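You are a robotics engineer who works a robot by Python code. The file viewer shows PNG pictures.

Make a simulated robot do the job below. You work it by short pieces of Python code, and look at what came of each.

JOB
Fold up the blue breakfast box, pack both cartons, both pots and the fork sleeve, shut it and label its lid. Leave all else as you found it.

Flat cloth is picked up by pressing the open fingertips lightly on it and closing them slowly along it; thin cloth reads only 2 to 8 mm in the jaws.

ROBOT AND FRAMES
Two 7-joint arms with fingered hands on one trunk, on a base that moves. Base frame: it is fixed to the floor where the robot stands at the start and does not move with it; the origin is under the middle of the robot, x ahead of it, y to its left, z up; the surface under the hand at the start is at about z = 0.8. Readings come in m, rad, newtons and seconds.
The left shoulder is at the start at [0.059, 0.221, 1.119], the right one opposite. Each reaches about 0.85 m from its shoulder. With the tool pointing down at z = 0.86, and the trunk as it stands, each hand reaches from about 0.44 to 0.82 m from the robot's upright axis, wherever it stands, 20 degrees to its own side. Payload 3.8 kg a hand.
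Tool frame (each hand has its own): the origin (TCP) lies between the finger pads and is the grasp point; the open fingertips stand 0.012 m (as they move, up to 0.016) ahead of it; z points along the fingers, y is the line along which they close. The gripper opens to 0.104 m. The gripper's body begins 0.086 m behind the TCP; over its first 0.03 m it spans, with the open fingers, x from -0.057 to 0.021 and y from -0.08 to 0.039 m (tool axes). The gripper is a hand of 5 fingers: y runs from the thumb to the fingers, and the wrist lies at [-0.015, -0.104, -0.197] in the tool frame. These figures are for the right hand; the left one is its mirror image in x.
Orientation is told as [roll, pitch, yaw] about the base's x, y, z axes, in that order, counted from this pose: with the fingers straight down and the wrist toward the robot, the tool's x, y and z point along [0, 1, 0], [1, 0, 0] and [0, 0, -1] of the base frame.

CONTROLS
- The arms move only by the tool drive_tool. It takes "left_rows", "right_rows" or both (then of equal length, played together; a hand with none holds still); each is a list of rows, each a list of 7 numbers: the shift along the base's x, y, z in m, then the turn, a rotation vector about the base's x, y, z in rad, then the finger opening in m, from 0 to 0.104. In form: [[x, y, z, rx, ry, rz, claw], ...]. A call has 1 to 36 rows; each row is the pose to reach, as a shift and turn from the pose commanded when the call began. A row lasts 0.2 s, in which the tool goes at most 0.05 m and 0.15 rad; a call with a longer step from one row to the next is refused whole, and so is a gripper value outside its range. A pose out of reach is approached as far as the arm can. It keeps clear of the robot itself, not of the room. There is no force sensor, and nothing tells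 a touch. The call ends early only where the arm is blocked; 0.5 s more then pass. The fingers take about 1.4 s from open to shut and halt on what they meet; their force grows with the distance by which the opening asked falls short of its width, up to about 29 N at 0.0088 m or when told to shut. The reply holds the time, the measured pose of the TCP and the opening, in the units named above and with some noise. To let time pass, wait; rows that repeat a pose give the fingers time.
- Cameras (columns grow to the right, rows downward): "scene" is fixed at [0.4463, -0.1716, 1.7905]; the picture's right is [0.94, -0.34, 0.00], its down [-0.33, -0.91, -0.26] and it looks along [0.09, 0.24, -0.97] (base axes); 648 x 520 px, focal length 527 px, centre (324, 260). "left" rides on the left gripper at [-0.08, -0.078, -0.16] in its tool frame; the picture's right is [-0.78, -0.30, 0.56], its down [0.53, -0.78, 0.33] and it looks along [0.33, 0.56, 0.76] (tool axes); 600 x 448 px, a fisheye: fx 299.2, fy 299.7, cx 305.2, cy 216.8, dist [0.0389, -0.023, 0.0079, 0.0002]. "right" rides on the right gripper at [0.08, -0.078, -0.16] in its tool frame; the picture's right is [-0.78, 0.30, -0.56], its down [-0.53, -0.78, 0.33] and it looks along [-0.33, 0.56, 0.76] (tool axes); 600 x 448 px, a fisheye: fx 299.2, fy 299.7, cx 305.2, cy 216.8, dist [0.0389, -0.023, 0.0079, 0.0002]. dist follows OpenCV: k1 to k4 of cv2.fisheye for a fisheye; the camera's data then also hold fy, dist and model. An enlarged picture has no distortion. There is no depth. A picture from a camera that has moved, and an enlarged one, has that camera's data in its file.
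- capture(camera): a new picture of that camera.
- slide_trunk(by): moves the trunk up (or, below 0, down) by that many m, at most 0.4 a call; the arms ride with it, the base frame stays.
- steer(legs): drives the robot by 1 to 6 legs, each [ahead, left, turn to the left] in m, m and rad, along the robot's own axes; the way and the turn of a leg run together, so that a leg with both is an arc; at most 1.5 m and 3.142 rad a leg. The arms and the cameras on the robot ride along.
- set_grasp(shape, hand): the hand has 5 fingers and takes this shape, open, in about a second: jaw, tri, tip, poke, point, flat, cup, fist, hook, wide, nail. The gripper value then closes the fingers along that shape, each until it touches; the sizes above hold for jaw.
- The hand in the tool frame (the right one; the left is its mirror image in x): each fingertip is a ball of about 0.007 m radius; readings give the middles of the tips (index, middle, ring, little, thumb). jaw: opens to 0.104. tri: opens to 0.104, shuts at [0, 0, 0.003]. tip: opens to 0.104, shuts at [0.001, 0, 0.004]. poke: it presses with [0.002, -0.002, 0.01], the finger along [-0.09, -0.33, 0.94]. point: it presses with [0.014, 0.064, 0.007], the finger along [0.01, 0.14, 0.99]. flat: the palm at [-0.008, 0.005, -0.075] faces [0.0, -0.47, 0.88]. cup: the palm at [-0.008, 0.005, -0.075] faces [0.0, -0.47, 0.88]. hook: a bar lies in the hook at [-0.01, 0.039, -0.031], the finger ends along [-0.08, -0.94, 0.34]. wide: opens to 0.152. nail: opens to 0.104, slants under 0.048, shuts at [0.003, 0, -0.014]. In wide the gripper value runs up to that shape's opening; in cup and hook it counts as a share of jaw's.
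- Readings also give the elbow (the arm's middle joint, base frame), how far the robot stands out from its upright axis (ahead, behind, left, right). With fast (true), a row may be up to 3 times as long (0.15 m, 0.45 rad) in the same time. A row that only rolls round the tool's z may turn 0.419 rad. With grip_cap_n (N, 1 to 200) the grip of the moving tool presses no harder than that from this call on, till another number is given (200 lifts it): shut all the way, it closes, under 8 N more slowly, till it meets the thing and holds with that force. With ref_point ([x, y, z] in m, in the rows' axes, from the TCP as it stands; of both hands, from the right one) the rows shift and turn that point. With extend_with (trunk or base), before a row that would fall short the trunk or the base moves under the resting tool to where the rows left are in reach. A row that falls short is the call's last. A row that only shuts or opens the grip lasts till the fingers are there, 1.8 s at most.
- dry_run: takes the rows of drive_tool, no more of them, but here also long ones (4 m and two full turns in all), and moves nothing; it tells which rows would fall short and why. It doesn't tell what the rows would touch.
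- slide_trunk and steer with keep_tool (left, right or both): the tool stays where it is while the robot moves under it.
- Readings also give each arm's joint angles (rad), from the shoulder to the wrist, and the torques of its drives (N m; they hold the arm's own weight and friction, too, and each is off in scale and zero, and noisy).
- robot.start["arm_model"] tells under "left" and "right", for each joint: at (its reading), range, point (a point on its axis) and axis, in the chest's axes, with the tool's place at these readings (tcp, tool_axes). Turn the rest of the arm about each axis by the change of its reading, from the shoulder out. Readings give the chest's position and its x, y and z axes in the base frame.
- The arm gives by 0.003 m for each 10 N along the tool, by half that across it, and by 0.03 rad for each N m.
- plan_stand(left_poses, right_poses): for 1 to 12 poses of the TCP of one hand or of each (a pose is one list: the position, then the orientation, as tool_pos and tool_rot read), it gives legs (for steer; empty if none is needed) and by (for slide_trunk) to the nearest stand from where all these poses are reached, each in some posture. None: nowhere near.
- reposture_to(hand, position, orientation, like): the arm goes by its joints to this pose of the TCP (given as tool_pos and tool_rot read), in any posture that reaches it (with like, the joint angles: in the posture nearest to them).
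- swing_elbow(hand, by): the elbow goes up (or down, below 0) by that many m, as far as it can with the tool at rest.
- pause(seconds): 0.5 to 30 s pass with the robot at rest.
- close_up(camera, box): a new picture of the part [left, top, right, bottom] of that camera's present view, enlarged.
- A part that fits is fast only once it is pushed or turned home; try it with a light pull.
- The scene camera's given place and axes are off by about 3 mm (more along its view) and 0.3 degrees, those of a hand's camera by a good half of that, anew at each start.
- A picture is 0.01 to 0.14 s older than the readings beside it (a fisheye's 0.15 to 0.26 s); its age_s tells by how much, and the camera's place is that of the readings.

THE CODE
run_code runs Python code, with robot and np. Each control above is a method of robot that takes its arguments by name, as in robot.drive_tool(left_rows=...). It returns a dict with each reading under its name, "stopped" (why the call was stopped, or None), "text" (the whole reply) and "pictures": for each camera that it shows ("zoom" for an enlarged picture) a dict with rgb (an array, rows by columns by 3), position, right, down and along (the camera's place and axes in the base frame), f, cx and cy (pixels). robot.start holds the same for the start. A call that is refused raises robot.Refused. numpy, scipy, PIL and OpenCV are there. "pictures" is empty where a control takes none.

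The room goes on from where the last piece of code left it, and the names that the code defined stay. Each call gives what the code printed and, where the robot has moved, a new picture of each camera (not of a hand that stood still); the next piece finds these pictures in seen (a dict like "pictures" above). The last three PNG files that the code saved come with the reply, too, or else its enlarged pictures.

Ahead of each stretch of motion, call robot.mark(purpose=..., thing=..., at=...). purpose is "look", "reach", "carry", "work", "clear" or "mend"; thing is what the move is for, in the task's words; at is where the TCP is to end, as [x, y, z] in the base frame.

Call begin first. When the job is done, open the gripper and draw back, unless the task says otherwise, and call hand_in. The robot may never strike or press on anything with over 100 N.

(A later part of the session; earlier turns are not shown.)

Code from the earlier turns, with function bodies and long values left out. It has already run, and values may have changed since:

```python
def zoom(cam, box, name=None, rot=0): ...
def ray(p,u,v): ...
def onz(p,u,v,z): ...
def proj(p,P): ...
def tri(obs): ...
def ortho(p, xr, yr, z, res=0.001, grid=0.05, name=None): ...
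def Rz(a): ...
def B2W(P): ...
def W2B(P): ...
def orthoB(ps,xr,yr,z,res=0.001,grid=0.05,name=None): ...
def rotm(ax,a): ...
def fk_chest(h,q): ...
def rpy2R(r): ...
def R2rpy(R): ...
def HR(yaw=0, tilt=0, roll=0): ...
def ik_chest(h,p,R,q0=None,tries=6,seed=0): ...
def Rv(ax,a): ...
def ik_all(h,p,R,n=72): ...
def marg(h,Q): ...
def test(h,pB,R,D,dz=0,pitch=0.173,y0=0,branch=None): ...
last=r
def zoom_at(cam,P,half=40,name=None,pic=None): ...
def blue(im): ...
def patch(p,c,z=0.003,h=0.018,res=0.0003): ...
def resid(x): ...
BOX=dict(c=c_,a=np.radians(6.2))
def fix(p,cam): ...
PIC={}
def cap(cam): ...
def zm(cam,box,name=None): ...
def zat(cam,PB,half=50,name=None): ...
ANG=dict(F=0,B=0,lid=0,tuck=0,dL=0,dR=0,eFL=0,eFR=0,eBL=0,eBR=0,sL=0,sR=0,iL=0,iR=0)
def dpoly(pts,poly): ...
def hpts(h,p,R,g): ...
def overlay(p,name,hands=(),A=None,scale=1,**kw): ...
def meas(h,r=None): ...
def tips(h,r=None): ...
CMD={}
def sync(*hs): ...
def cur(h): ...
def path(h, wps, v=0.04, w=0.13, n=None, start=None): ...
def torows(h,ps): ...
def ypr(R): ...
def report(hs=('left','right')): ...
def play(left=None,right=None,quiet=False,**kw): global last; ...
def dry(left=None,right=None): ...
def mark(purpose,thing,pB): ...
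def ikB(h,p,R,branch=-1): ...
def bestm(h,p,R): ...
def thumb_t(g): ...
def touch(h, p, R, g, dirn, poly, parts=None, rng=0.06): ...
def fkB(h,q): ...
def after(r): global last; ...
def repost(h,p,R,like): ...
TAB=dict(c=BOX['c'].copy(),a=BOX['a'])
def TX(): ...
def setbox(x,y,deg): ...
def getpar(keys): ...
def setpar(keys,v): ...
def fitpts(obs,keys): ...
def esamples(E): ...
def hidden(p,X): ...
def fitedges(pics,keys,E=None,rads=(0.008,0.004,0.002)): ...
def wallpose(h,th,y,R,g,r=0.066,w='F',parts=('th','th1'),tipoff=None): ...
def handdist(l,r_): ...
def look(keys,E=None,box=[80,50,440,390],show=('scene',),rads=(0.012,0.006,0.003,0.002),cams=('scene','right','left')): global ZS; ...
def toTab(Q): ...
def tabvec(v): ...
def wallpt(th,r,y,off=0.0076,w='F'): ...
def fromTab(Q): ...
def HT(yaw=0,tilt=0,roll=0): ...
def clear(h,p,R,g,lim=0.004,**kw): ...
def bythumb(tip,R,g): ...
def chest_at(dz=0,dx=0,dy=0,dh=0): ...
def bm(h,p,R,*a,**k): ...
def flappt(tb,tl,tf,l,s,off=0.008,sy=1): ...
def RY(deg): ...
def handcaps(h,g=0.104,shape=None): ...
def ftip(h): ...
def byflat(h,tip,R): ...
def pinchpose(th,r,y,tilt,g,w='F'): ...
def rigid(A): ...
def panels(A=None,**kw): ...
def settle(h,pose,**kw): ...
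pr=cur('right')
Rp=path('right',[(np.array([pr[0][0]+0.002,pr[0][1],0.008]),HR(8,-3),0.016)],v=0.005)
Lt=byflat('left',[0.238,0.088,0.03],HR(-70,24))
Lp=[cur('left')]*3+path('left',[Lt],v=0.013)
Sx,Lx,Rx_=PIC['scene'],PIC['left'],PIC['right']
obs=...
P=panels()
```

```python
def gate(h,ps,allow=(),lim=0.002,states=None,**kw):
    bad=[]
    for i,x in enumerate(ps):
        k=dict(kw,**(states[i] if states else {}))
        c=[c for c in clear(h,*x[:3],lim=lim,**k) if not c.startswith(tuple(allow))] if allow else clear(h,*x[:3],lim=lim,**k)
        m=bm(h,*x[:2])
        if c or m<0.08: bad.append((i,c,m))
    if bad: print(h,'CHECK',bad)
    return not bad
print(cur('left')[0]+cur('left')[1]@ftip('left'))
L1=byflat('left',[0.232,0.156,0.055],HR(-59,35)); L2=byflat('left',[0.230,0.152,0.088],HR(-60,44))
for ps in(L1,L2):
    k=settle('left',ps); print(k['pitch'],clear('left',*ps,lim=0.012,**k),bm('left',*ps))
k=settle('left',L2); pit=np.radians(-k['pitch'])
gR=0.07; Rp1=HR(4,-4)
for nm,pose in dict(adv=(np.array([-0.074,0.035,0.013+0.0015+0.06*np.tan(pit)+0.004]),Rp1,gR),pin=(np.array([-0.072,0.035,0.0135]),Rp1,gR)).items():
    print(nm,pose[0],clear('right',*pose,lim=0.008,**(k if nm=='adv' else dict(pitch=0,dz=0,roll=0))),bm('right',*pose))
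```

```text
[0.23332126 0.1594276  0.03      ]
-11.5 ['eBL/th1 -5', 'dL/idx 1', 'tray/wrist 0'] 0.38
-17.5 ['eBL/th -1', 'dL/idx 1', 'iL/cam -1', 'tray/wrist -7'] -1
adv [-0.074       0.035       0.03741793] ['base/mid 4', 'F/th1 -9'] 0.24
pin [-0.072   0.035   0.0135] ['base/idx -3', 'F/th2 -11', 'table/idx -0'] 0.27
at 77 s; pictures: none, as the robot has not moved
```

```python
def HF(h,yaw,slope,sup):
    # flat hand: axis heading yaw, sloping down by slope, turned thumb-up by sup
    R=HR(yaw,48-slope); a=R@np.array([0,0.743,0.669]); return rotm(a,np.radians(sup)*(-1 if h=='left' else 1))@R
mref=np.array([.010,.031,-.074])
def backpose(th,r,y,yaw,slope,sup,lid=0):
    R=HF('left',yaw,slope,sup); t=np.radians(th); n=np.array([np.sin(t),0,-np.cos(t)]); q=wallpt(th,r,y,0,'B')
    poly=np.array([wallpt(th,0,-.125,0,'B'),wallpt(th,.26,-.125,0,'B'),wallpt(th,.26,.125,0,'B'),wallpt(th,0,.125,0,'B')])
    return (touch('left',q-R@mref,R,.104,n,poly,rng=0.1),R,.104)
FS=[(42,0.165,0.13,-78,4,-12),(52,0.15,0.095,-86,4,-10),(68,0.125,0.085,-94,6,15),(84,0.10,0.085,-98,10,45),(100,0.085,0.085,-98,12,62),(120,0.078,0.085,-96,12,56),(138,0.075,0.085,-94,12,42)]
FP=[backpose(*s) for s in FS]; flat0=dict(pitch=0,dz=0,roll=0,lid=0,dL=0,eBL=0,sL=0,sR=0)
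stands=[dict(),dict(dh=-0.35),dict(dh=-0.35,dy=-0.06),dict(dh=-0.45,dx=0.02),dict(dh=-0.45,dx=0.03,dy=-0.05),dict(dh=-0.35,dx=0.05)]
for s,x in zip(FS,FP): print(s[0],(x[0]+x[1]@mref).round(3),'thumb up',(x[1]@[-1,0,0]).round(2),clear('left',*x,lim=0.008,B=s[0],**flat0),[bm('left',*x,**k) for k in stands])
L2=byflat('left',[0.230,0.152,0.095],HR(-61,39)); k=settle('left',L2); print(k['pitch'],clear('left',*L2,lim=0.012,**k),[bm('left',*L2,**k) for k in stands])
print([bm('right',np.array([-0.072,0.035,0.0135]),Rp1,**k) for k in stands],[bm('right',*cur('right'),**k) for k in stands])
print(toTab(W2B([*last['robot x, y, heading'][:2],0.8])),last['stands out'])
```

```text
42 [0.233 0.13  0.091] thumb up [-0.96 -0.21 -0.21] ['lid/idx1 -0', 'dL/palm 3'] [-1, -1, -1, 0.81, 0.85, 0.91]
52 [0.215 0.095 0.095] thumb up [-0.98 -0.07 -0.17] ['eBL/cam 6', 'lid/th -0'] [-1, -1, -1, 0.82, 0.79, 0.91]
68 [0.2   0.085 0.092] thumb up [-0.96  0.07  0.26] ['lid/th -0'] [-1, -1, -1, 0.63, 0.6, 0.71]
84 [0.164 0.085 0.094] thumb up [-0.71  0.05  0.71] ['lid/th -0'] [-1, 0.46, 0.38, 0.62, 0.58, 0.68]
100 [0.117 0.085 0.092] thumb up [-0.48 -0.03  0.88] ['eBL/neck 7', 'lid/th1 -0', 'dL/th2 4'] [-1, 0.62, 0.53, 0.72, 0.66, 0.76]
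120 [0.081 0.085 0.085] thumb up [-0.57 -0.03  0.82] ['eBL/neck -6', 'lid/th2 -0', 'dL/th2 2'] [0.57, 0.77, 0.67, 0.85, 0.78, 0.88]
138 [0.056 0.085 0.074] thumb up [-0.75 -0.02  0.67] ['eBL/neck -10', 'lid/th2 -0', 'dL/th2 1'] [0.74, 0.89, 0.8, 0.89, 0.86, 0.85]
-19.0 ['eBL/th1 -8', 'dL/idx -1'] [0.44, 1.1, 0.99, 1.18, 1.1, 1.11]
[0.27, 0.52, -1, 0.5, -1, 0.37] [0.36, 0.48, -1, -1, -1, 0.45]
[-0.45716652  0.00137047 -0.0038    ] [0.735, 0.392, 0.352, 0.354]
at 77 s; pictures: none, as the robot has not moved
```

```python
print('leg foot',toTab(W2B(onz(PIC['right'],115,268,0.0))).round(3))
rb=toTab(W2B([*last['robot x, y, heading'][:2],0.8]))
for uv in[(20,360),(60,322),(95,320),(130,338),(175,378),(215,420)]:
    print([ (toTab(W2B(onz(PIC['right'],*uv,z)))-rb)[:2].round(2) for z in(0.15,0.3)])
for uv in[(130,270),(195,400),(190,430),(150,450)]:
    print([ (toTab(W2B(onz(PIC['scene'],*uv,z)))-rb)[:2].round(2) for z in(0.15,0.3)])
```

```text
leg foot [-0.084  0.226 -0.804]
[array([0.  , 0.27]), array([0.06, 0.24])]
[array([0.16, 0.24]), array([0.18, 0.21])]
[array([0.22, 0.17]), array([0.23, 0.16])]
[array([0.24, 0.07]), array([0.25, 0.08])]
[array([ 0.22, -0.08]), array([ 0.23, -0.05])]
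[array([ 0.17, -0.24]), array([ 0.19, -0.18])]
[array([0.14, 0.27]), array([0.18, 0.21])]
[array([ 0.18, -0.19]), array([ 0.21, -0.21])]
[array([ 0.13, -0.26]), array([ 0.17, -0.27])]
[array([ 0.  , -0.27]), array([ 0.05, -0.27])]
at 77 s; pictures: none, as the robot has not moved
```

```python
mark('reach','blue breakfast box: back wall',FP[1][0])
after(robot.steer(legs=[[0.049,0.009,-0.35]],keep_tool='both')); report(); print(last['t'],last['robot x, y, heading'],last['chest position'])
look(['x','y','a','roll','pitch','dz','F','B'],show=('scene',),box=[90,100,480,470],rads=(0.012,0.006,0.003,0.002))
```

```text
left p [ 0.1752  0.2326 -0.0288] err [-2.4  4.4  0.1] ypr [-57.4  24.   -0.3] g 0.0 q [0.248, 0.67, 0.07, 1.464, 1.62, -1.103, -1.206] tq [9.64, 8.94, 5.92, 5.84, 1.24, 0.43, -0.02]
right p [-0.0971  0.1006  0.0127] err [-1.   1.7  4.7] ypr [20.2 -2.7 -0. ] g 0.015 q [0.716, 0.07, -1.388, 2.07, 0.087, -1.742, 1.004] tq [4.76, -2.67, 2.39, 2.25, 0.34, -0.09, 0.06]
81.5 [-0.0544, 0.1393, -0.234] [-0.0439, 0.1395, 1.1459]
{'x': 335.3, 'y': 113.9, 'a': -6.3, 'roll': -0.1, 'pitch': -9.8, 'dz': 29.6, 'F': 85.0, 'B': -0.6} n 523 med mm 0.55
at 82 s; pictures: scene, left, o0.png
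```

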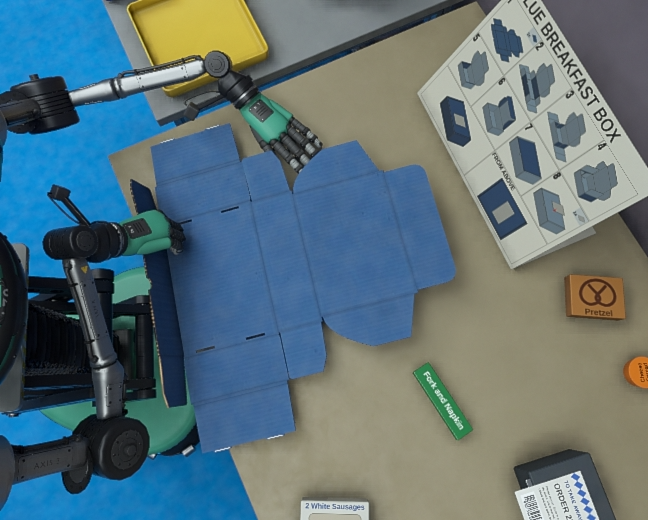

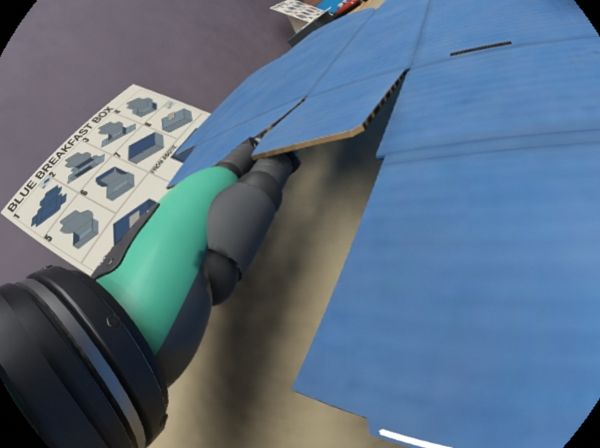

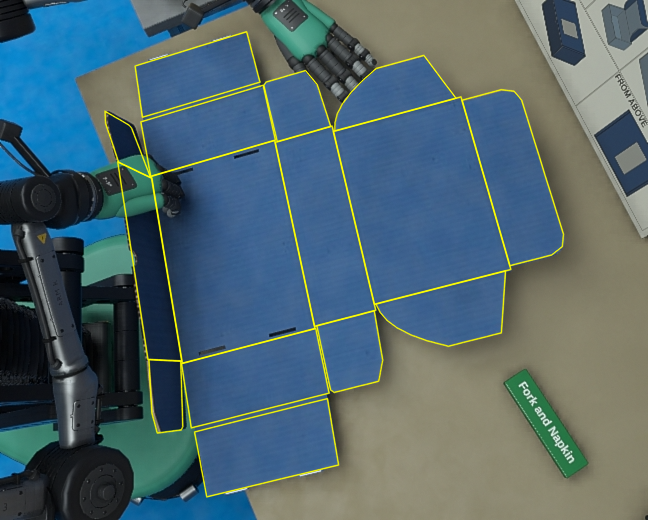

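```python
print(last['left_fingertips'])
sync(); CMD['left'][2]=0.104; CMD['right'][2]=0.016; CMD['right'][0]=CMD['right'][0]-[0,0,0.0047]
t0=cur('left')[0]+cur('left')[1]@ftip('left'); print(t0)
L2=byflat('left',[t0[0]-0.009,t0[1]+0.002,0.082],HR(-59,37)); k=settle('left',L2); print(k['pitch'],clear('left',*L2,lim=0.012,**k))
Lp=path('left',[L2],v=0.016,w=0.06)
pr=cur('right'); Rc_=HR(6,-6)
Rp=[pr]*len(Lp)+path('right',[(pr[0]+[-0.004,0,0.014],HR(15,-4),0.03,0.01),(np.array([-0.103,0.05,0.026]),Rc_,0.036),(np.array([-0.102,0.005,0.022]),Rc_,0.036),(np.array([-0.101,0.003,0.0115]),Rc_,0.036,0.006)],v=0.03)
k['F']=85
for x in Rp[len(Lp):]: print(x[0].round(3),clear('right',*x,**k),bm('right',*x))
```

```text
[[-0.0125, 0.0955, -0.0241], [0.011, 0.1034, -0.0153], [0.0323, 0.0984, -0.0238], [0.055, 0.0761, -0.0362], [-0.0404, 0.0556, -0.0469]]
[0.23079755 0.16464308 0.03002938]
-16.0 ['eBL/th1 -10', 'dL/idx 1', 'tray/wrist 10']
[-0.099  0.099  0.014] ['base/mid -3', 'F/idx -6', 'table/mid 2'] 0.39
[-0.101  0.099  0.022] ['F/idx -1'] 0.24
[-0.102  0.08   0.025] ['F/idx 1'] 0.34
[-0.103  0.047  0.026] ['F/th2 2'] 0.32
[-0.102  0.013  0.024] ['F/th2 1'] 0.23
[-0.102  0.004  0.02 ] ['base/mid 1', 'F/th2 -0'] 0.21
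[-0.101  0.003  0.015] ['base/mid -4', 'F/th2 -3', 'table/idx 1'] 0.22
[-0.101  0.003  0.012] ['base/mid -7', 'F/th2 -3', 'table/idx -2'] 0.22
at 82 s; pictures: none, as the robot has not moved
```

```python
Rp=[pr]*len(Lp)+path('right',[(pr[0]+[-0.004,0,0.014],HR(15,-4),0.03,0.01),(np.array([-0.105,0.05,0.026]),Rc_,0.036),(np.array([-0.105,0.012,0.022]),Rc_,0.036),(np.array([-0.105,0.010,0.010]),Rc_,0.036,0.006)],v=0.03)
mark('work','blue breakfast box: raise the lid and clamp the front crease',Rp[-1][0])
play(left=Lp,right=Rp)
ANG.update(pitch=-15,dz=47,B=2,eBL=8)
look(['x','y','a','roll','pitch','dz','F','B','lid','dL','eBL'],show=('scene',),box=[90,80,490,470],rads=(0.02,0.012,0.006,0.003,0.002))
print(tips('left').round(3),tips('right').round(3))
```

```text
t 84.7 rows 13
left p [0.175  0.2224 0.0038] err [-0.6 -1.  -1.1] ypr [-59.   37.2   0.2] g 0.0 q [0.234, 0.593, 0.18, 1.44, 1.796, -1.164, -1.365] tq [9.37, 8.03, 5.27, 5.91, 1.36, 0.3, 0.0]
right p [-0.1036  0.0103  0.0162] err [1.4 0.3 6.2] ypr [ 6.2 -5.7  0.1] g 0.0363 q [0.628, 0.265, -1.29, 2.285, 0.058, -1.897, 1.121] tq [6.76, -3.1, 3.45, 3.98, -0.26, 0.05, 0.07]
{'x': 331.5, 'y': 114.5, 'a': -6.4, 'roll': -0.1, 'pitch': -17.5, 'dz': 52.5, 'F': 80.3, 'B': 4.1, 'lid': -5.7, 'dL': -0.4, 'eBL': 9.6} n 526 med mm 0.5
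[[0.201 0.163 0.081]
 [0.226 0.165 0.079]
 [0.239 0.184 0.082]
 [0.246 0.218 0.079]
 [0.152 0.186 0.076]] [[-0.076  0.019  0.01 ]
 [-0.074  0.001  0.01 ]
 [-0.072 -0.015  0.014]
 [-0.068 -0.029  0.025]
 [-0.125  0.007  0.016]]
at 85 s; pictures: scene, right, left, o0.png
```

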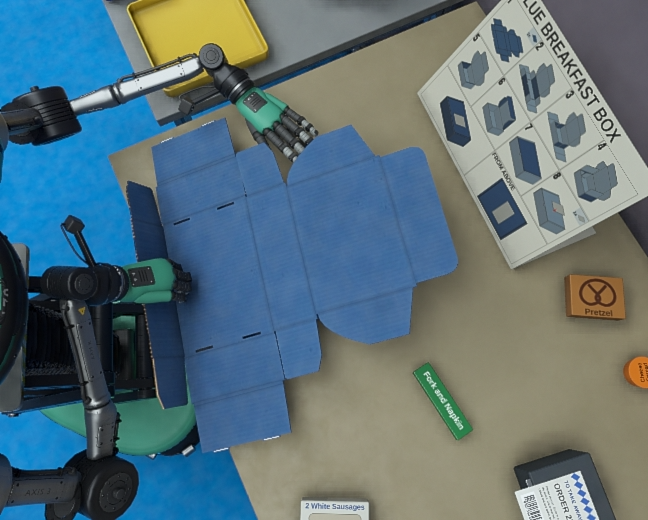

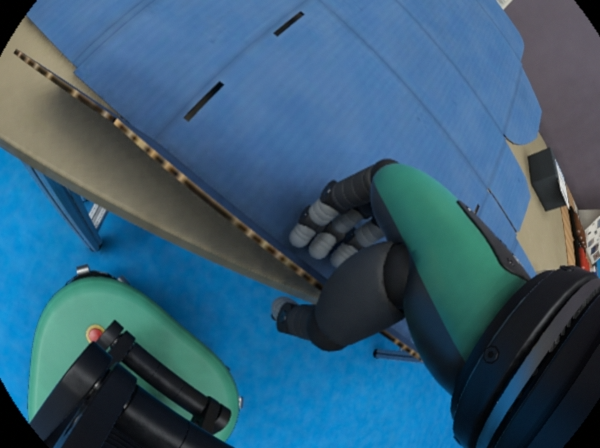

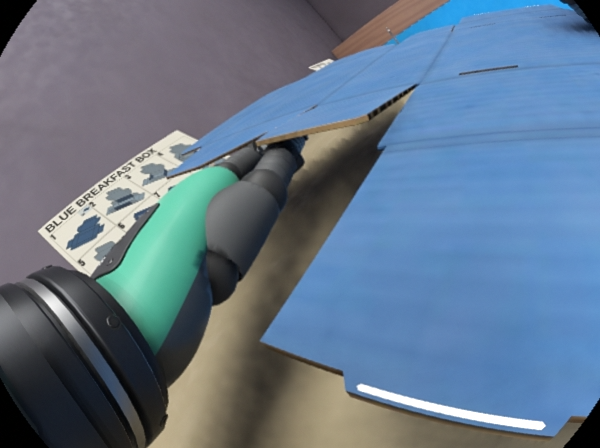

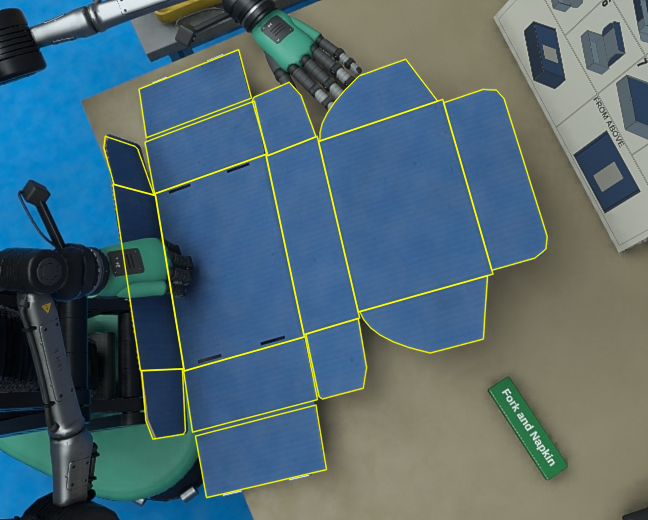

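```python
def bymcp(q,yaw,slope,sup):
    R=HF('left',yaw,slope,sup); return (np.array(q)-R@mref,R,.104)
def campos(h,x): return x[0]+x[1]@np.array([-.085 if h=='left' else .085,-.087,-.172])
c0=cur('left'); print((c0[0]+c0[1]@mref).round(3),campos('left',c0).round(3))
Lw=[bymcp([0.205,0.215,0.088],-68,6,3),bymcp([0.228,0.175,0.094],-77,4,5),bymcp([0.236,0.13,0.096],-83,3,3),bymcp([0.232,0.105,0.096],-85,4,0)]
Lp=path('left',Lw,v=0.014,w=0.07)
for x in Lp:
    k=settle('left',x); print((x[0]+x[1]@ftip('left')).round(3),campos('left',x).round(3),k['pitch'],clear('left',*x,lim=0.008,**k),bm('left',*x))
```

```text
[0.177 0.246 0.083] [0.017 0.328 0.09 ]
[0.228 0.161 0.084] [0.023 0.327 0.09 ] -16.5 ['eBL/th1 -10', 'dL/idx 0'] 1.1
[0.233 0.151 0.088] [0.036 0.326 0.089] -18.0 ['eBL/th1 -4', 'dL/idx 1'] 1.18
[0.237 0.14  0.092] [0.048 0.324 0.088] -19.0 ['eBL/th -1', 'dL/idx 1'] 1.12
[0.241 0.129 0.096] [0.061 0.321 0.087] -20.0 ['eBL/th 2', 'dL/idx1 -0', 'iL/cam 4'] 1.05
[0.244 0.116 0.099] [0.073 0.316 0.089] -20.5 ['eBL/th 3', 'dL/idx1 1', 'iL/cam -2'] 0.99
[0.247 0.103 0.102] [0.085 0.311 0.09 ] -20.5 ['B/th 7', 'eBL/th 4', 'lid/idx 6', 'dL/idx1 -0', 'iL/cam -4'] 0.94
[0.249 0.091 0.104] [0.097 0.305 0.091] -21.0 ['B/th 6', 'eBL/th 7', 'lid/idx 5', 'dL/idx1 1', 'iL/cam -2'] 0.88
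[0.25  0.077 0.105] [0.105 0.297 0.09 ] -21.0 ['B/th 7', 'lid/idx1 0', 'dL/idx1 0', 'iL/cam 2'] 0.84
[0.25  0.064 0.107] [0.113 0.288 0.089] -21.0 ['lid/idx1 0', 'dL/idx1 3', 'iL/cam 7'] 0.82
[0.249 0.05  0.108] [0.119 0.278 0.088] -21.0 ['lid/idx1 0', 'dL/idx1 6'] 0.8
[0.247 0.036 0.108] [0.123 0.267 0.087] -21.0 ['lid/idx1 -0'] 0.78
[0.243 0.021 0.107] [0.124 0.255 0.085] -21.0 ['B/th 8', 'lid/idx1 -1'] 0.8
[0.24  0.014 0.107] [0.124 0.249 0.085] -21.5 ['eBL/cam 4', 'lid/idx1 2'] 0.82
at 85 s; pictures: none, as the robot has not moved
```

```python
def bytip(q,yaw,slope,sup):
    R=HF('left',yaw,slope,sup); return (np.array(q)-R@ftip('left'),R,.104)
Lw=[bytip([0.238,0.145,0.092],-71,7,2),bytip([0.248,0.108,0.102],-81,4,3),bytip([0.248,0.07,0.106],-85,3,2),bytip([0.245,0.032,0.106],-85,4,0)]
Lp=path('left',Lw,v=0.016,w=0.07); ok=True
for x in Lp:
    k=settle('left',x); c=clear('left',*x,lim=0.008,**k); print((x[0]+x[1]@ftip('left')).round(3),k['pitch'],c,bm('left',*x))
    ok&=not any(('cam' in s or 'tray' in s or 'boom' in s) for s in c)
if ok:
    mark('reach','blue breakfast box: flat hand under the lid',Lp[-1][0])
    play(left=Lp)
    ANG.update(pitch=-21,dz=65,B=3,eBL=2,lid=-2)
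    look(['x','y','a','roll','pitch','dz','F','B','lid','dL','eBL'],show=('scene',),box=[90,80,490,470],rads=(0.02,0.012,0.006,0.003,0.002))
    print(tips('left').round(3),tips('right').round(3))
```

```text
[0.227 0.165 0.083] -16.5 ['eBL/th1 -10', 'dL/idx 1'] 1.12
[0.231 0.159 0.086] -17.0 ['eBL/th1 -7', 'dL/idx 0', 'tray/wrist 6'] 1.13
[0.235 0.152 0.089] -17.5 ['eBL/th -5', 'dL/idx -0', 'tray/wrist 6'] 1.03
[0.239 0.144 0.093] -18.5 ['eBL/th -1', 'dL/idx 1', 'tray/wrist 7'] 0.92
[0.243 0.131 0.096] -19.5 ['eBL/th 4', 'dL/idx1 1'] 0.82
[0.247 0.117 0.1  ] -19.5 ['eBL/th 8', 'lid/idx 7', 'dL/idx1 -0'] 0.72
[0.248 0.102 0.103] -20.0 ['lid/idx 6', 'dL/idx1 1'] 0.65
[0.249 0.087 0.105] -20.0 ['lid/idx 3', 'dL/idx1 -1'] 0.61
[0.248 0.072 0.106] -20.5 ['lid/idx1 0', 'dL/idx1 1'] 0.58
[0.247 0.056 0.106] -20.5 ['lid/idx1 -0', 'dL/idx1 4'] 0.64
[0.246 0.04  0.106] -20.5 ['lid/idx1 -1', 'dL/idx1 8'] 0.71
[0.245 0.032 0.106] -21.0 ['lid/idx1 2'] 0.74
at 85 s; pictures: none, as the robot has not moved
```

```python
mark('reach','blue breakfast box: flat hand under the lid',Lp[-1][0])
play(left=Lp)
ANG.update(pitch=-21,dz=65,B=3,eBL=2,lid=-2)
look(['x','y','a','roll','pitch','dz','F','B','lid','dL','eBL'],show=('scene',),box=[90,80,490,470],rads=(0.02,0.012,0.006,0.003,0.002))
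print(tips('left').round(3),tips('right').round(3))
```

```text
t 87.6 rows 12
left p [0.2286 0.0922 0.0204] err [-0.5 -1.1 -0.2] ypr [-84.9  44.1   0. ] g 0.0958 q [0.852, 0.375, -0.117, 0.768, 1.778, -1.531, -1.653] tq [15.21, 4.19, 3.42, 5.74, 1.47, -0.27, -0.1]
{'x': 340.9, 'y': 125.3, 'a': -10.9, 'roll': -1.3, 'pitch': -15.6, 'dz': 58.4, 'F': 76.7, 'B': 19.0, 'lid': -11.3, 'dL': 4.0, 'eBL': 5.7} n 183 med mm 0.87
[[0.211 0.046 0.111]
 [0.235 0.037 0.103]
 [0.254 0.05  0.106]
 [0.273 0.078 0.099]
 [0.175 0.083 0.093]] [[-0.084  0.001  0.009]
 [-0.082 -0.016  0.009]
 [-0.078 -0.033  0.013]
 [-0.072 -0.046  0.024]
 [-0.132 -0.014  0.014]]
at 88 s; pictures: scene, left, o0.png
```

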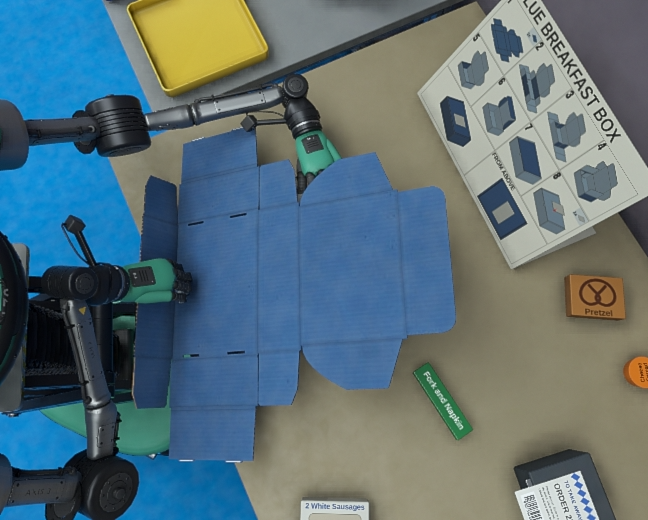

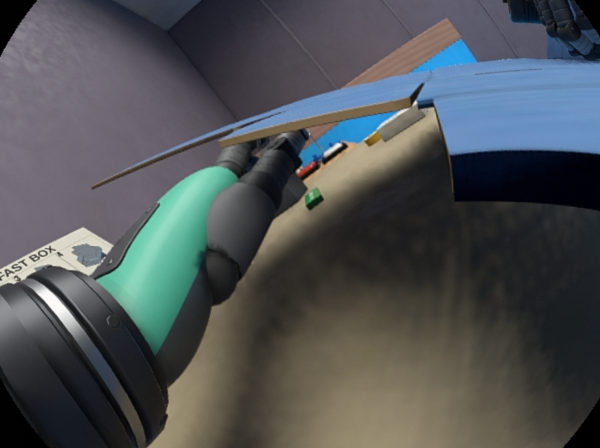

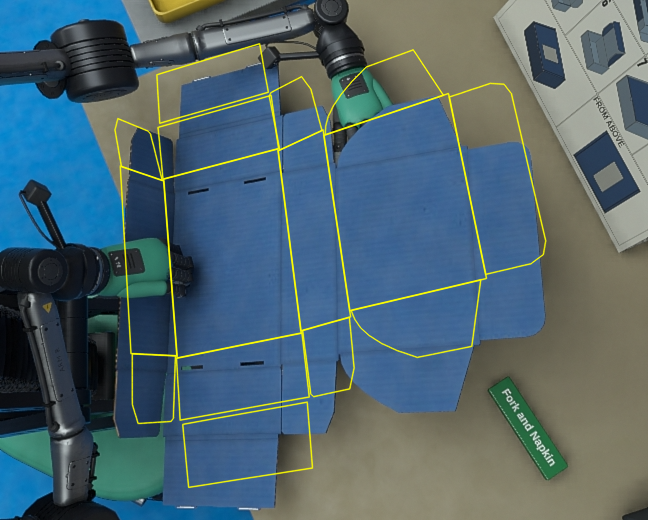

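```python
Sx,Lx,Rx_=PIC['scene'],PIC['left'],PIC['right']
setbox(0.32,0.09,-19); ANG.update(roll=0,pitch=-20,dz=62,B=2,lid=-2,sR=0,sL=0,F=82,dL=0,dR=0,eBR=0,eBL=0,tuck=0)
obs=[(Sx,375,152,('dL',7)),(Sx,390,387,('dR',7)),(Sx,253,460,('iR',2)),(Sx,170,459,('iR',1)),(Sx,183,144,('iL',1)),(Lx,91,187,('dL',7)),(Lx,454,200,('iL',2))]
fitpts(obs,['x','y','a','roll','pitch','dz'])
look(['x','y','a','roll','pitch','dz','F','B','lid','sR','sL','dL','eBL'],show=('scene','left'),box=[90,100,480,480],rads=(0.008,0.004,0.002))
P=panels(); print(toTab(P['base']).round(3).tolist())
print(toTab(np.zeros(3)),np.degrees(BOX['a']-TAB['a'])); print(tips('left').round(3),tips('right').round(3),ypr(meas('left')[1]),ypr(meas('right')[1]),clear('left',*meas('left'),lim=0.01),clear('right',*meas('right'),lim=0.005)); report(['right'])
```

```text
{'x': np.float64(322.4), 'y': np.float64(95.8), 'a': np.float64(-17.8), 'roll': np.float64(1.2), 'pitch': np.float64(-22.7), 'dz': np.float64(71.7)} res mm [0.8 3.8 4.1 1.3 4.9 2.6 6.6]
{'x': 322.7, 'y': 97.8, 'a': -18.3, 'roll': -0.0, 'pitch': -24.6, 'dz': 74.4, 'F': 79.4, 'B': -0.3, 'lid': -1.7, 'sR': 0.0, 'sL': 1.9, 'dL': 2.2, 'eBL': 2.7} n 537 med mm 0.44
[[-0.157, -0.175, -0.001], [-0.005, -0.244, 0.075], [0.105, -0.002, 0.075], [-0.046, 0.067, -0.001]]
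[-0.03290788 -0.08492846  0.        ] -24.536189066883523
[[0.212 0.104 0.111]
 [0.237 0.098 0.103]
 [0.255 0.114 0.106]
 [0.269 0.144 0.099]
 [0.171 0.137 0.093]] [[-0.075  0.022  0.009]
 [-0.071  0.005  0.009]
 [-0.064 -0.011  0.013]
 [-0.057 -0.023  0.024]
 [-0.121  0.     0.014]] [-72.9  44.1  -0. ] [18.  -5.9 -0.1] ['eBL/th 9', 'lid/idx 8', 'dL/idx1 3', 'iL/cam -17'] ['base/mid -3', 'F/th2 -13', 'table/idx 1']
right p [-0.0963  0.0082  0.0148] err [1.6 1.1 4.8] ypr [18.  -5.9 -0.1] g 0.0377 q [0.628, 0.265, -1.29, 2.281, 0.058, -1.897, 1.121] tq [7.05, -2.99, 3.65, 4.65, -0.46, 0.44, 0.14]
at 88 s; pictures: o0.png, o1.png
```

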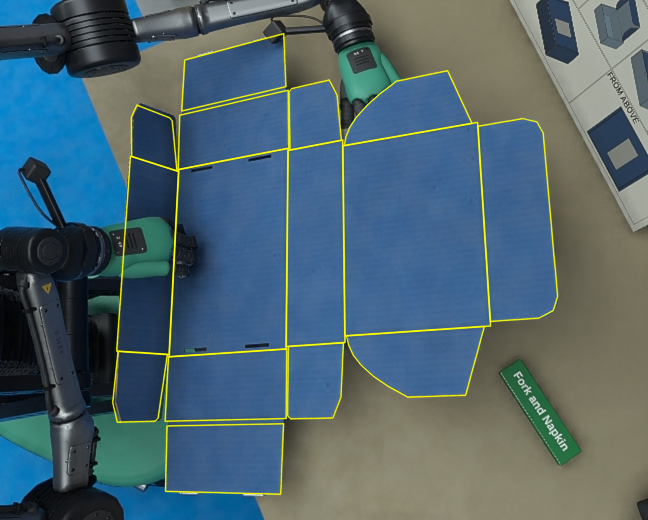

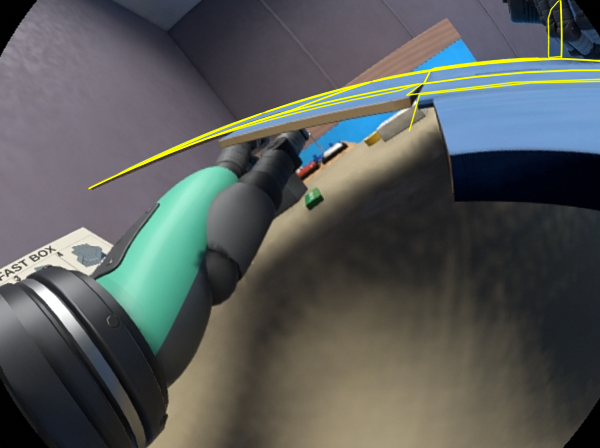

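```python
FS=[(45,0.16,0.14,-80,4,0),(55,0.145,0.11,-86,4,0),(68,0.125,0.095,-92,6,18),(84,0.10,0.09,-97,10,45),(100,0.085,0.09,-98,14,60),(120,0.078,0.09,-98,20,54),(138,0.075,0.09,-98,24,40)]
FP=[backpose(*s) for s in FS]
Rpin=(np.array([-0.070,0.03,0.0135]),HR(10,-6),0.07)
Lout=bytip([0.24,0.095,0.103],-84,4,8)
print(campos('left',cur('left')).round(3),campos('left',Lout).round(3))
for k in [dict(),dict(dh=-0.2),dict(dh=-0.2,dx=0.04),dict(dh=-0.25,dx=0.05,dy=-0.03),dict(dh=-0.3,dx=0.06,dy=-0.02),dict(dh=-0.2,dx=0.06,dy=-0.06),dict(dh=-0.3,dx=0.04,dz=-0.04)]:
    print(k,[bm('left',*x,**k) for x in [Lout]+FP],bm('right',*Rpin,**k),bm('right',*cur('right'),**k))
for s,x in zip(FS,FP): print(s[0],(x[0]+x[1]@mref).round(3),clear('left',*x,lim=0.008,B=s[0],**flat0))
print(W2B([*last['robot x, y, heading'][:2],0.8]),np.degrees(last['robot x, y, heading'][2]-BOX['a']))
```

```text
[0.074 0.307 0.084] [0.119 0.329 0.094]
{} [-1, -1, 0.43, 0.45, 0.48, 0.6, 0.74, 0.82] 0.37 0.23
{'dh': -0.2} [0.45, 0.74, 0.73, 0.63, 0.6, 0.67, 0.79, 0.8] 0.29 0.34
{'dh': -0.2, 'dx': 0.04} [0.62, 0.86, 0.84, 0.75, 0.69, 0.75, 0.74, 0.64] 0.12 0.26
{'dh': -0.25, 'dx': 0.05, 'dy': -0.03} [0.57, 0.81, 0.8, 0.72, 0.66, 0.69, 0.71, 0.61] -1 -1
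{'dh': -0.3, 'dx': 0.06, 'dy': -0.02} [0.63, 0.86, 0.86, 0.77, 0.7, 0.74, 0.63, 0.54] -1 -1
{'dh': -0.2, 'dx': 0.06, 'dy': -0.06} [0.49, 0.74, 0.74, 0.65, 0.59, 0.64, 0.73, 0.65] -1 -1
{'dh': -0.3, 'dx': 0.04, 'dz': -0.04} [0.69, 0.92, 0.91, 0.81, 0.73, 0.73, 0.56, 0.47] -1 -1
45 [0.233 0.14  0.086] ['lid/th -0', 'dL/th1 4']
55 [0.215 0.11  0.091] ['lid/th -0']
68 [0.2   0.095 0.092] ['lid/th -0']
84 [0.164 0.09  0.094] ['lid/th -0']
100 [0.119 0.09  0.092] ['lid/th1 -0', 'dL/th2 4']
120 [0.081 0.09  0.085] ['B/ring 5', 'eBL/neck 5', 'lid/th1 -0', 'dL/th2 3']
138 [0.06  0.09  0.078] ['B/ring -0', 'lid/idx 4']
[-0.37099854 -0.07926312 -0.0038    ] 4.92897666082226
at 88 s; pictures: none, as the robot has not moved
```

```python
mark('reach','blue breakfast box: back wall',FP[0][0])
after(robot.steer(legs=[[0,0,-0.2]],keep_tool='both')); report()
def resync(h,dz=0):
    g=CMD[h][2]; sync(h); CMD[h][2]=g; CMD[h][0]=CMD[h][0]-[0,0,dz]
resync('left'); resync('right',0.0048)
Lp=path('left',[bytip([0.239,0.100,0.103],-80,4,1),Lout],v=0.016,w=0.06)
print([bm('left',*x) for x in Lp])
play(left=Lp)
ANG.update(pitch=-23,dz=70)
look(['x','y','a','roll','pitch','dz','F','B','lid','dL','eBL'],show=('scene',),box=[90,100,480,480],rads=(0.015,0.008,0.004,0.002))
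print(tips('left').round(3),tips('right').round(3),clear('left',*meas('left'),lim=0.012))
```

```text
left p [0.2072 0.1574 0.0206] err [-0.9  0.2  0. ] ypr [-73.1  43.8  -0.1] g 0.0 q [0.543, 0.576, 0.08, 1.058, 1.901, -1.491, -1.571] tq [12.29, 7.83, 4.56, 6.25, 1.42, -0.08, -0.06]
right p [-0.0963  0.0087  0.0149] err [1.5 1.6 4.9] ypr [18.2 -5.8 -0.1] g 0.0362 q [0.667, 0.129, -1.354, 2.173, 0.091, -1.834, 1.016] tq [6.61, -4.13, 3.97, 3.83, -0.56, 0.42, 0.14]
[0.79, 0.68, 0.58, 0.51, 0.45, 0.42]
t 92.1 rows 6
left p [0.2113 0.1559 0.0212] err [-0.4  0.9  1.3] ypr [-76.9  43.6 -10.8] g 0.0 q [0.92, 0.545, -0.091, 0.538, 1.827, -1.766, -1.662] tq [14.98, 5.96, 3.29, 5.45, 1.31, -0.26, -0.05]
{'x': 326.3, 'y': 98.0, 'a': -18.2, 'roll': -0.4, 'pitch': -22.7, 'dz': 70.0, 'F': 77.5, 'B': 0.7, 'lid': -2.6, 'dL': 2.1, 'eBL': 1.5} n 542 med mm 0.51
[[0.212 0.102 0.107]
 [0.236 0.093 0.102]
 [0.257 0.105 0.102]
 [0.276 0.131 0.092]
 [0.181 0.143 0.099]] [[-0.078  0.021  0.012]
 [-0.071  0.004  0.01 ]
 [-0.067 -0.012  0.015]
 [-0.06  -0.024  0.026]
 [-0.125 -0.001  0.015]] ['B/th 8', 'eBL/th 1', 'lid/idx 1', 'dL/idx1 -3']
at 92 s; pictures: scene, left, o0.png
```

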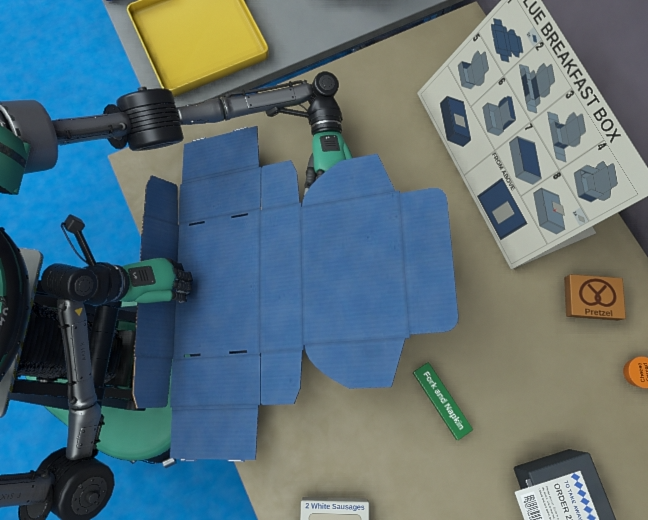

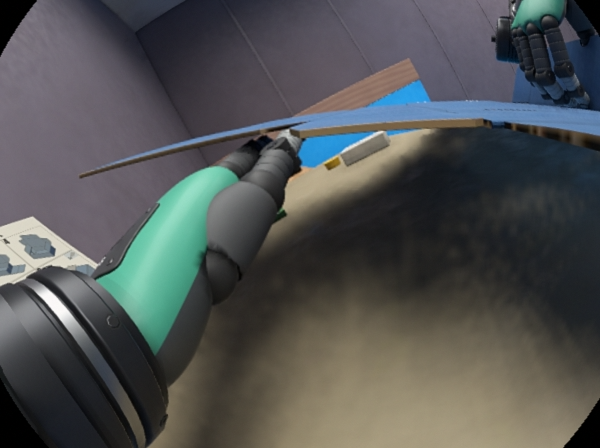

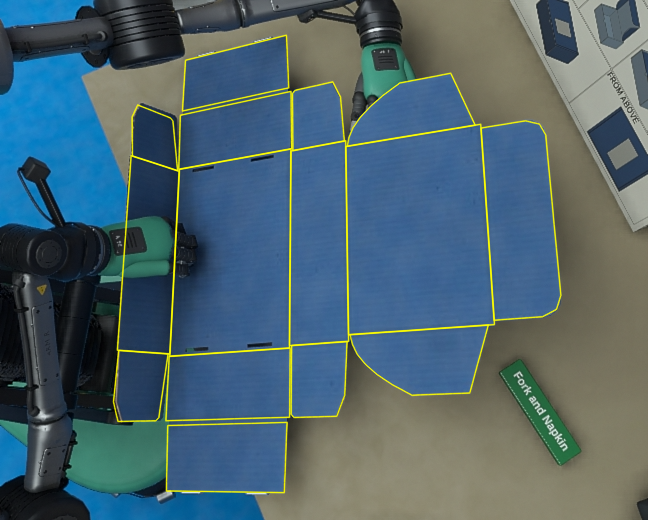

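```python
Lq=bytip([0.238,0.093,0.104],-84,4,-9); print(campos('left',Lq).round(3),bm('left',*Lq),clear('left',*Lq,lim=0.01))
pr=cur('right'); Rq=HR(12,-2)
Rp=[(np.array([-0.100,0.012,0.022]),HR(17,-5),0.05),(np.array([-0.101,0.02,0.034]),HR(15,-4),0.068),(np.array([-0.098,0.032,0.042]),HR(13,-3),0.086),(np.array([-0.093,0.04,0.044]),Rq,0.104),(np.array([-0.092,0.04,0.042]),Rq,0.104),(np.array([-0.091,0.04,0.036]),Rq,0.104)]
Rp+=[(np.array([x,0.04,z]),Rq,0.104) for x,z in[(-0.089,0.028),(-0.088,0.020),(-0.087,0.013),(-0.087,0.008),(-0.087,0.005)]]
print([bm('right',*x) for x in Rp])
mark('work','blue breakfast box: press the base flat',Rp[-1][0])
play(left=path('left',[Lq],n=4),right=Rp)
ANG.update(pitch=0,dz=0,roll=0,B=45,lid=3,dL=10,eBL=5,F=84)
look(['x','y','a','F','B','lid','dL'],show=('scene',),box=[90,100,480,480],rads=(0.02,0.012,0.006,0.003,0.002))
print(tips('left').round(3),tips('right').round(3))
```

```text
[0.121 0.326 0.067] 0.44 ['lid/idx 8', 'dL/idx1 3']
[0.35, 0.36, -1, -1, -1, -1, -1, -1, -1, -1, -1]
t 95.0 rows 11
left p [0.2327 0.1554 0.0186] err [-1.5 -0.1  0.6] ypr [-92.2  43.1  12.4] g 0.0961 q [0.937, 0.532, -0.068, 0.515, 1.805, -1.714, -1.95] tq [16.08, 5.9, 3.8, 6.6, 2.18, -0.52, 0.16]
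right p [-0.0877  0.04    0.0222] err [-0.7  0.  17.2] ypr [11.7  0.3 -0.1] g 0.0967 q [0.744, 0.019, -1.45, 2.068, -0.002, -1.855, 1.185] tq [3.11, 1.5, 0.74, -3.65, 1.41, -0.33, 0.07]
{'x': 337.3, 'y': 92.0, 'a': -18.2, 'F': 58.3, 'B': 56.7, 'lid': -19.9, 'dL': 2.8} n 356 med mm 0.83
[[0.202 0.103 0.099]
 [0.225 0.094 0.102]
 [0.245 0.106 0.108]
 [0.265 0.133 0.105]
 [0.17  0.143 0.083]] [[-0.045  0.06   0.02 ]
 [-0.038  0.043  0.02 ]
 [-0.036  0.026  0.022]
 [-0.035  0.012  0.043]
 [-0.157  0.03   0.02 ]]
at 96 s; pictures: scene, right, left, o0.png
```

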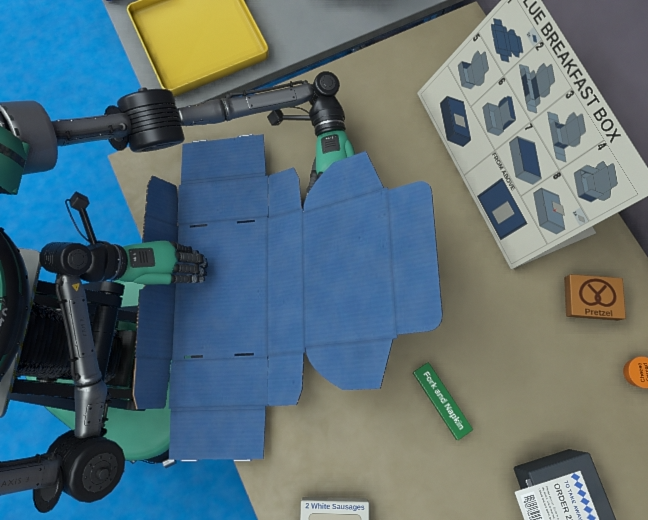

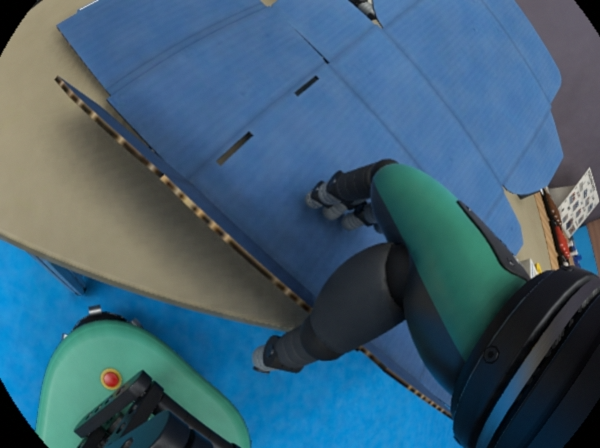

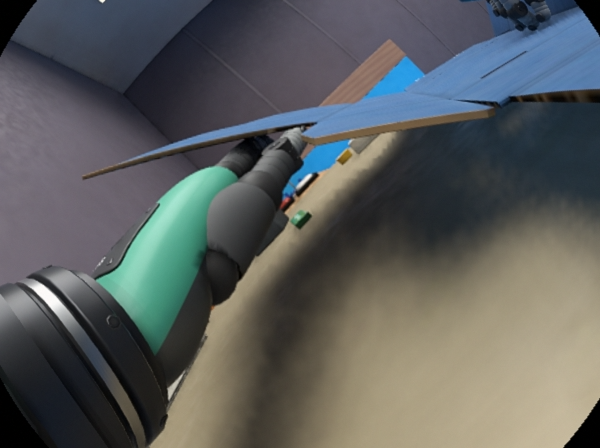

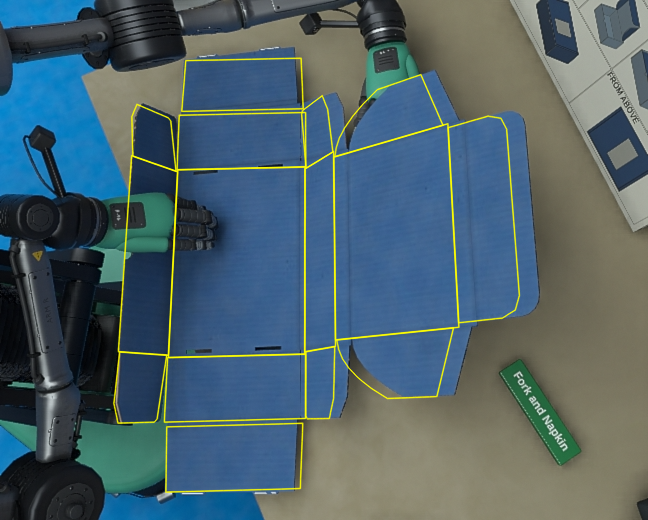

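```python
setbox(0.328,0.097,-18.2); ANG.update(pitch=-11,dz=35,roll=0,B=25,lid=3,dL=10,eBL=5,F=70)
look(['x','y','a','pitch','dz','F','B','lid','dL','eBL'],show=('scene',),box=[90,100,480,480],rads=(0.012,0.006,0.003,0.002))
print(tips('right').round(3),last['right_fingertips'],clear('right',*meas('right'),lim=0.005))
def bm(h,p,R,*a,**k):
    c,C=chest_at(**k); Q=ik_all(h,C.T@(B2W(p)-c),C.T@Rz(BOX['a'])@R); Q=Q[(Q[:,1]>-0.15)&(Q[:,1]<1.9)&(Q[:,0]<2.2)]
    return -1 if len(Q)==0 else round(float(marg(h,Q).max()),2)
def byfinger(h,q,R,g): return (np.array(q)-R@np.array([-0.0025*(1 if h=='right' else -1),0.007+g/2,0.004]),R,g)
for tilt in(-2,-10,-18):
  for arm in(0.048,0.06):
    out=[]
    for pit in(17,12,8,4,0):
        t=np.radians(pit); q=np.array([-0.0915+arm*np.cos(t)-0.0085*np.sin(t),0.05,arm*np.sin(t)+0.0085*np.cos(t)-0.004*(pit<17)])
        x=byfinger('right',q,HR(8,tilt),0.104); N,Q,rr=hpts('right',*x); P=panels(pitch=-pit,dz=183*np.sin(t),F=78); P['F']=P['F']-[183e-3*(1-np.cos(t)),0,0]
        out.append(int(1e3*(dpoly(Q,P['F'])-rr).min()))
    print(tilt,arm,out,bm('right',*x))
```

```text
{'x': 333.3, 'y': 93.2, 'a': -18.4, 'pitch': -10.0, 'dz': 35.8, 'F': 71.9, 'B': 25.4, 'lid': 0.9, 'dL': 5.6, 'eBL': -0.8} n 542 med mm 0.55
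[[-0.041  0.06   0.02 ]
 [-0.034  0.043  0.02 ]
 [-0.032  0.026  0.022]
 [-0.031  0.012  0.043]
 [-0.153  0.03   0.02 ]] [[0.0062, 0.0572, 0.0027], [-0.012, 0.0609, 0.0029], [-0.0286, 0.0591, 0.0006], [-0.0427, 0.0572, -0.0208], [0.0001, -0.0584, 0.0019]] ['base/mid -4', 'F/th2 -5']
-2 0.048 [7, 5, 6, 7, 7] 0.33
-2 0.06 [0, -2, -2, -2, 0] 0.34
-10 0.048 [8, 5, 5, 5, 5] 0.36
-10 0.06 [3, -2, -2, -3, -3] 0.37
-18 0.048 [12, 7, 5, 4, 4] 0.37
-18 0.06 [5, 1, 0, -2, -3] 0.38
at 98 s; pictures: o0.png
```

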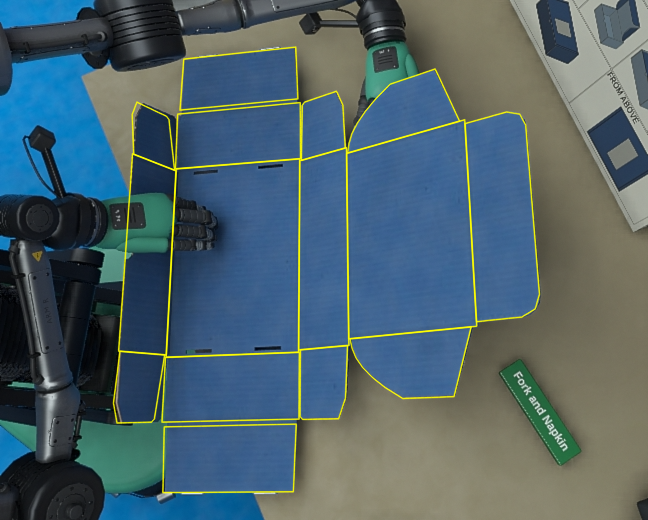

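```python
Rq=HR(8,-6)
Rp=[(np.array([-0.086,0.04,0.016]),HR(11,-2),0.104),(np.array([-0.087,0.04,0.029]),HR(11,-2),0.104),byfinger('right',[-0.043,0.05,0.030],HR(9,-4),0.104),byfinger('right',[-0.049,0.05,0.027],Rq,0.104)]
Rp+=[byfinger('right',[x,0.05,z],Rq,0.104) for x,z in[(-0.049,0.021),(-0.048,0.015),(-0.047,0.009),(-0.046,0.004),(-0.046,0.002)]]
mark('mend','blue breakfast box: press the base flat',Rp[-1][0])
play(right=Rp)
ANG.update(pitch=-2,dz=6,B=42,F=80)
look(['x','y','a','pitch','dz','F','B','lid','dL'],show=('scene',),box=[90,100,480,480],rads=(0.02,0.012,0.006,0.003,0.002))
print(tips('left').round(3),tips('right').round(3))
```

```text
t 100.8 rows 9
right p [-0.1034  0.0436  0.0237] err [ 0.6 -0.7 11.6] ypr [ 8.1 -4.5  0.1] g 0.0998 q [0.82, -0.017, -1.461, 2.037, 0.14, -1.925, 1.307] tq [5.47, -1.69, 2.31, 0.39, 0.64, -0.29, 0.21]
{'x': 328.5, 'y': 91.4, 'a': -17.7, 'pitch': -11.1, 'dz': 35.8, 'F': 81.3, 'B': 22.9, 'lid': 0.2, 'dL': 1.6} n 540 med mm 0.61
[[0.211 0.104 0.099]
 [0.235 0.095 0.101]
 [0.255 0.106 0.107]
 [0.276 0.133 0.104]
 [0.179 0.145 0.082]] [[-0.043  0.062  0.017]
 [-0.041  0.044  0.017]
 [-0.037  0.027  0.018]
 [-0.035  0.013  0.04 ]
 [-0.158  0.041  0.026]]
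at 101 s; pictures: scene, right, left, o0.png
```

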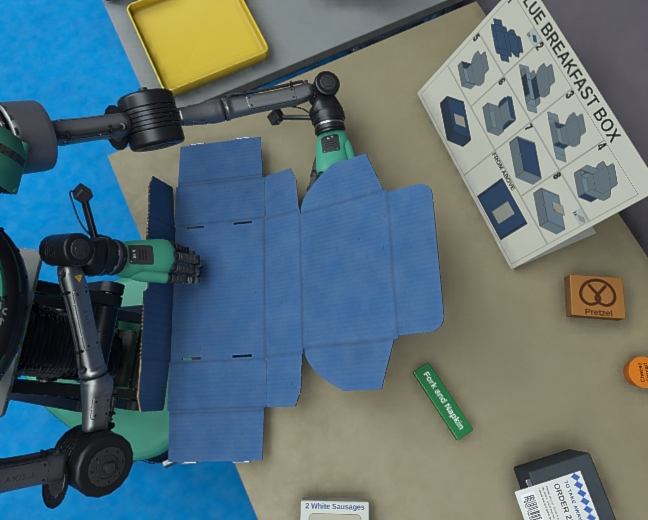

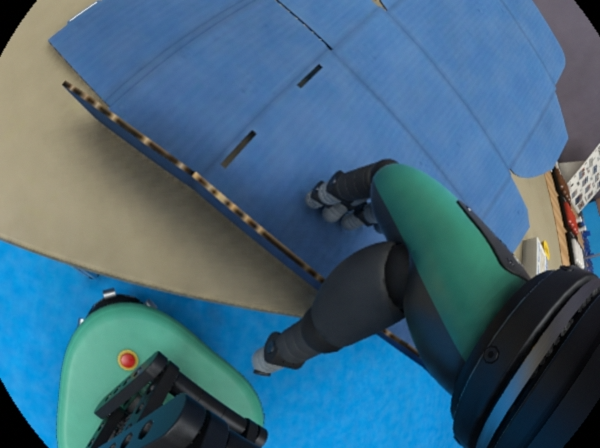

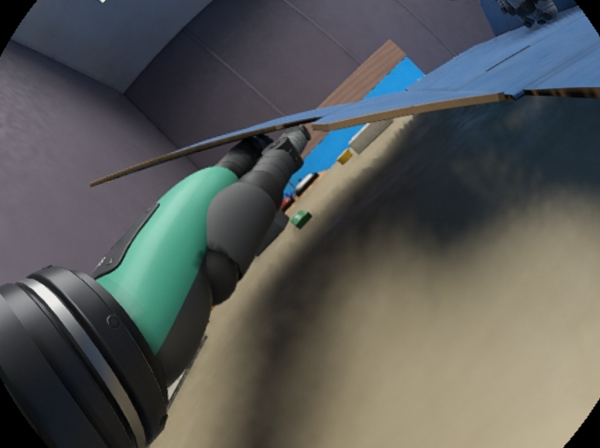

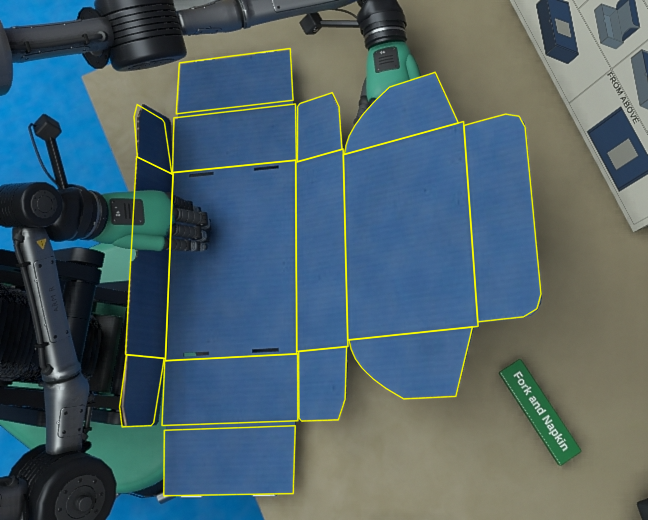

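```python
print(last['left_fingertips'],last['right_fingertips']); report(['left'])
print(clear('right',*meas('right'),lim=0.02))
zm('left',[440,0,560,100],'o1.png')
z=zm('right',[270,200,430,360]); overlay(z,'o2.png',hands=['right'])
```

```text
[[-0.0119, 0.096, -0.025], [0.011, 0.1034, -0.0153], [0.0323, 0.0984, -0.0238], [0.055, 0.0761, -0.0362], [-0.0422, 0.0559, -0.0457]] [[0.0062, 0.0572, 0.0027], [-0.0114, 0.0573, 0.0024], [-0.0286, 0.0591, 0.0006], [-0.0427, 0.0572, -0.0208], [0.0004, -0.0592, 0.0022]]
left p [0.2311 0.1589 0.0178] err [-0.5  0.2 -0.2] ypr [-92.9  43.   12.5] g 0.0961 q [0.935, 0.532, -0.068, 0.517, 1.805, -1.712, -1.953] tq [15.88, 5.85, 3.34, 6.41, 1.78, -0.64, 0.16]
['base/mid -4', 'F/th2 5', 'table/mid 8']
at 101 s; pictures: o1.png, o2.png
```

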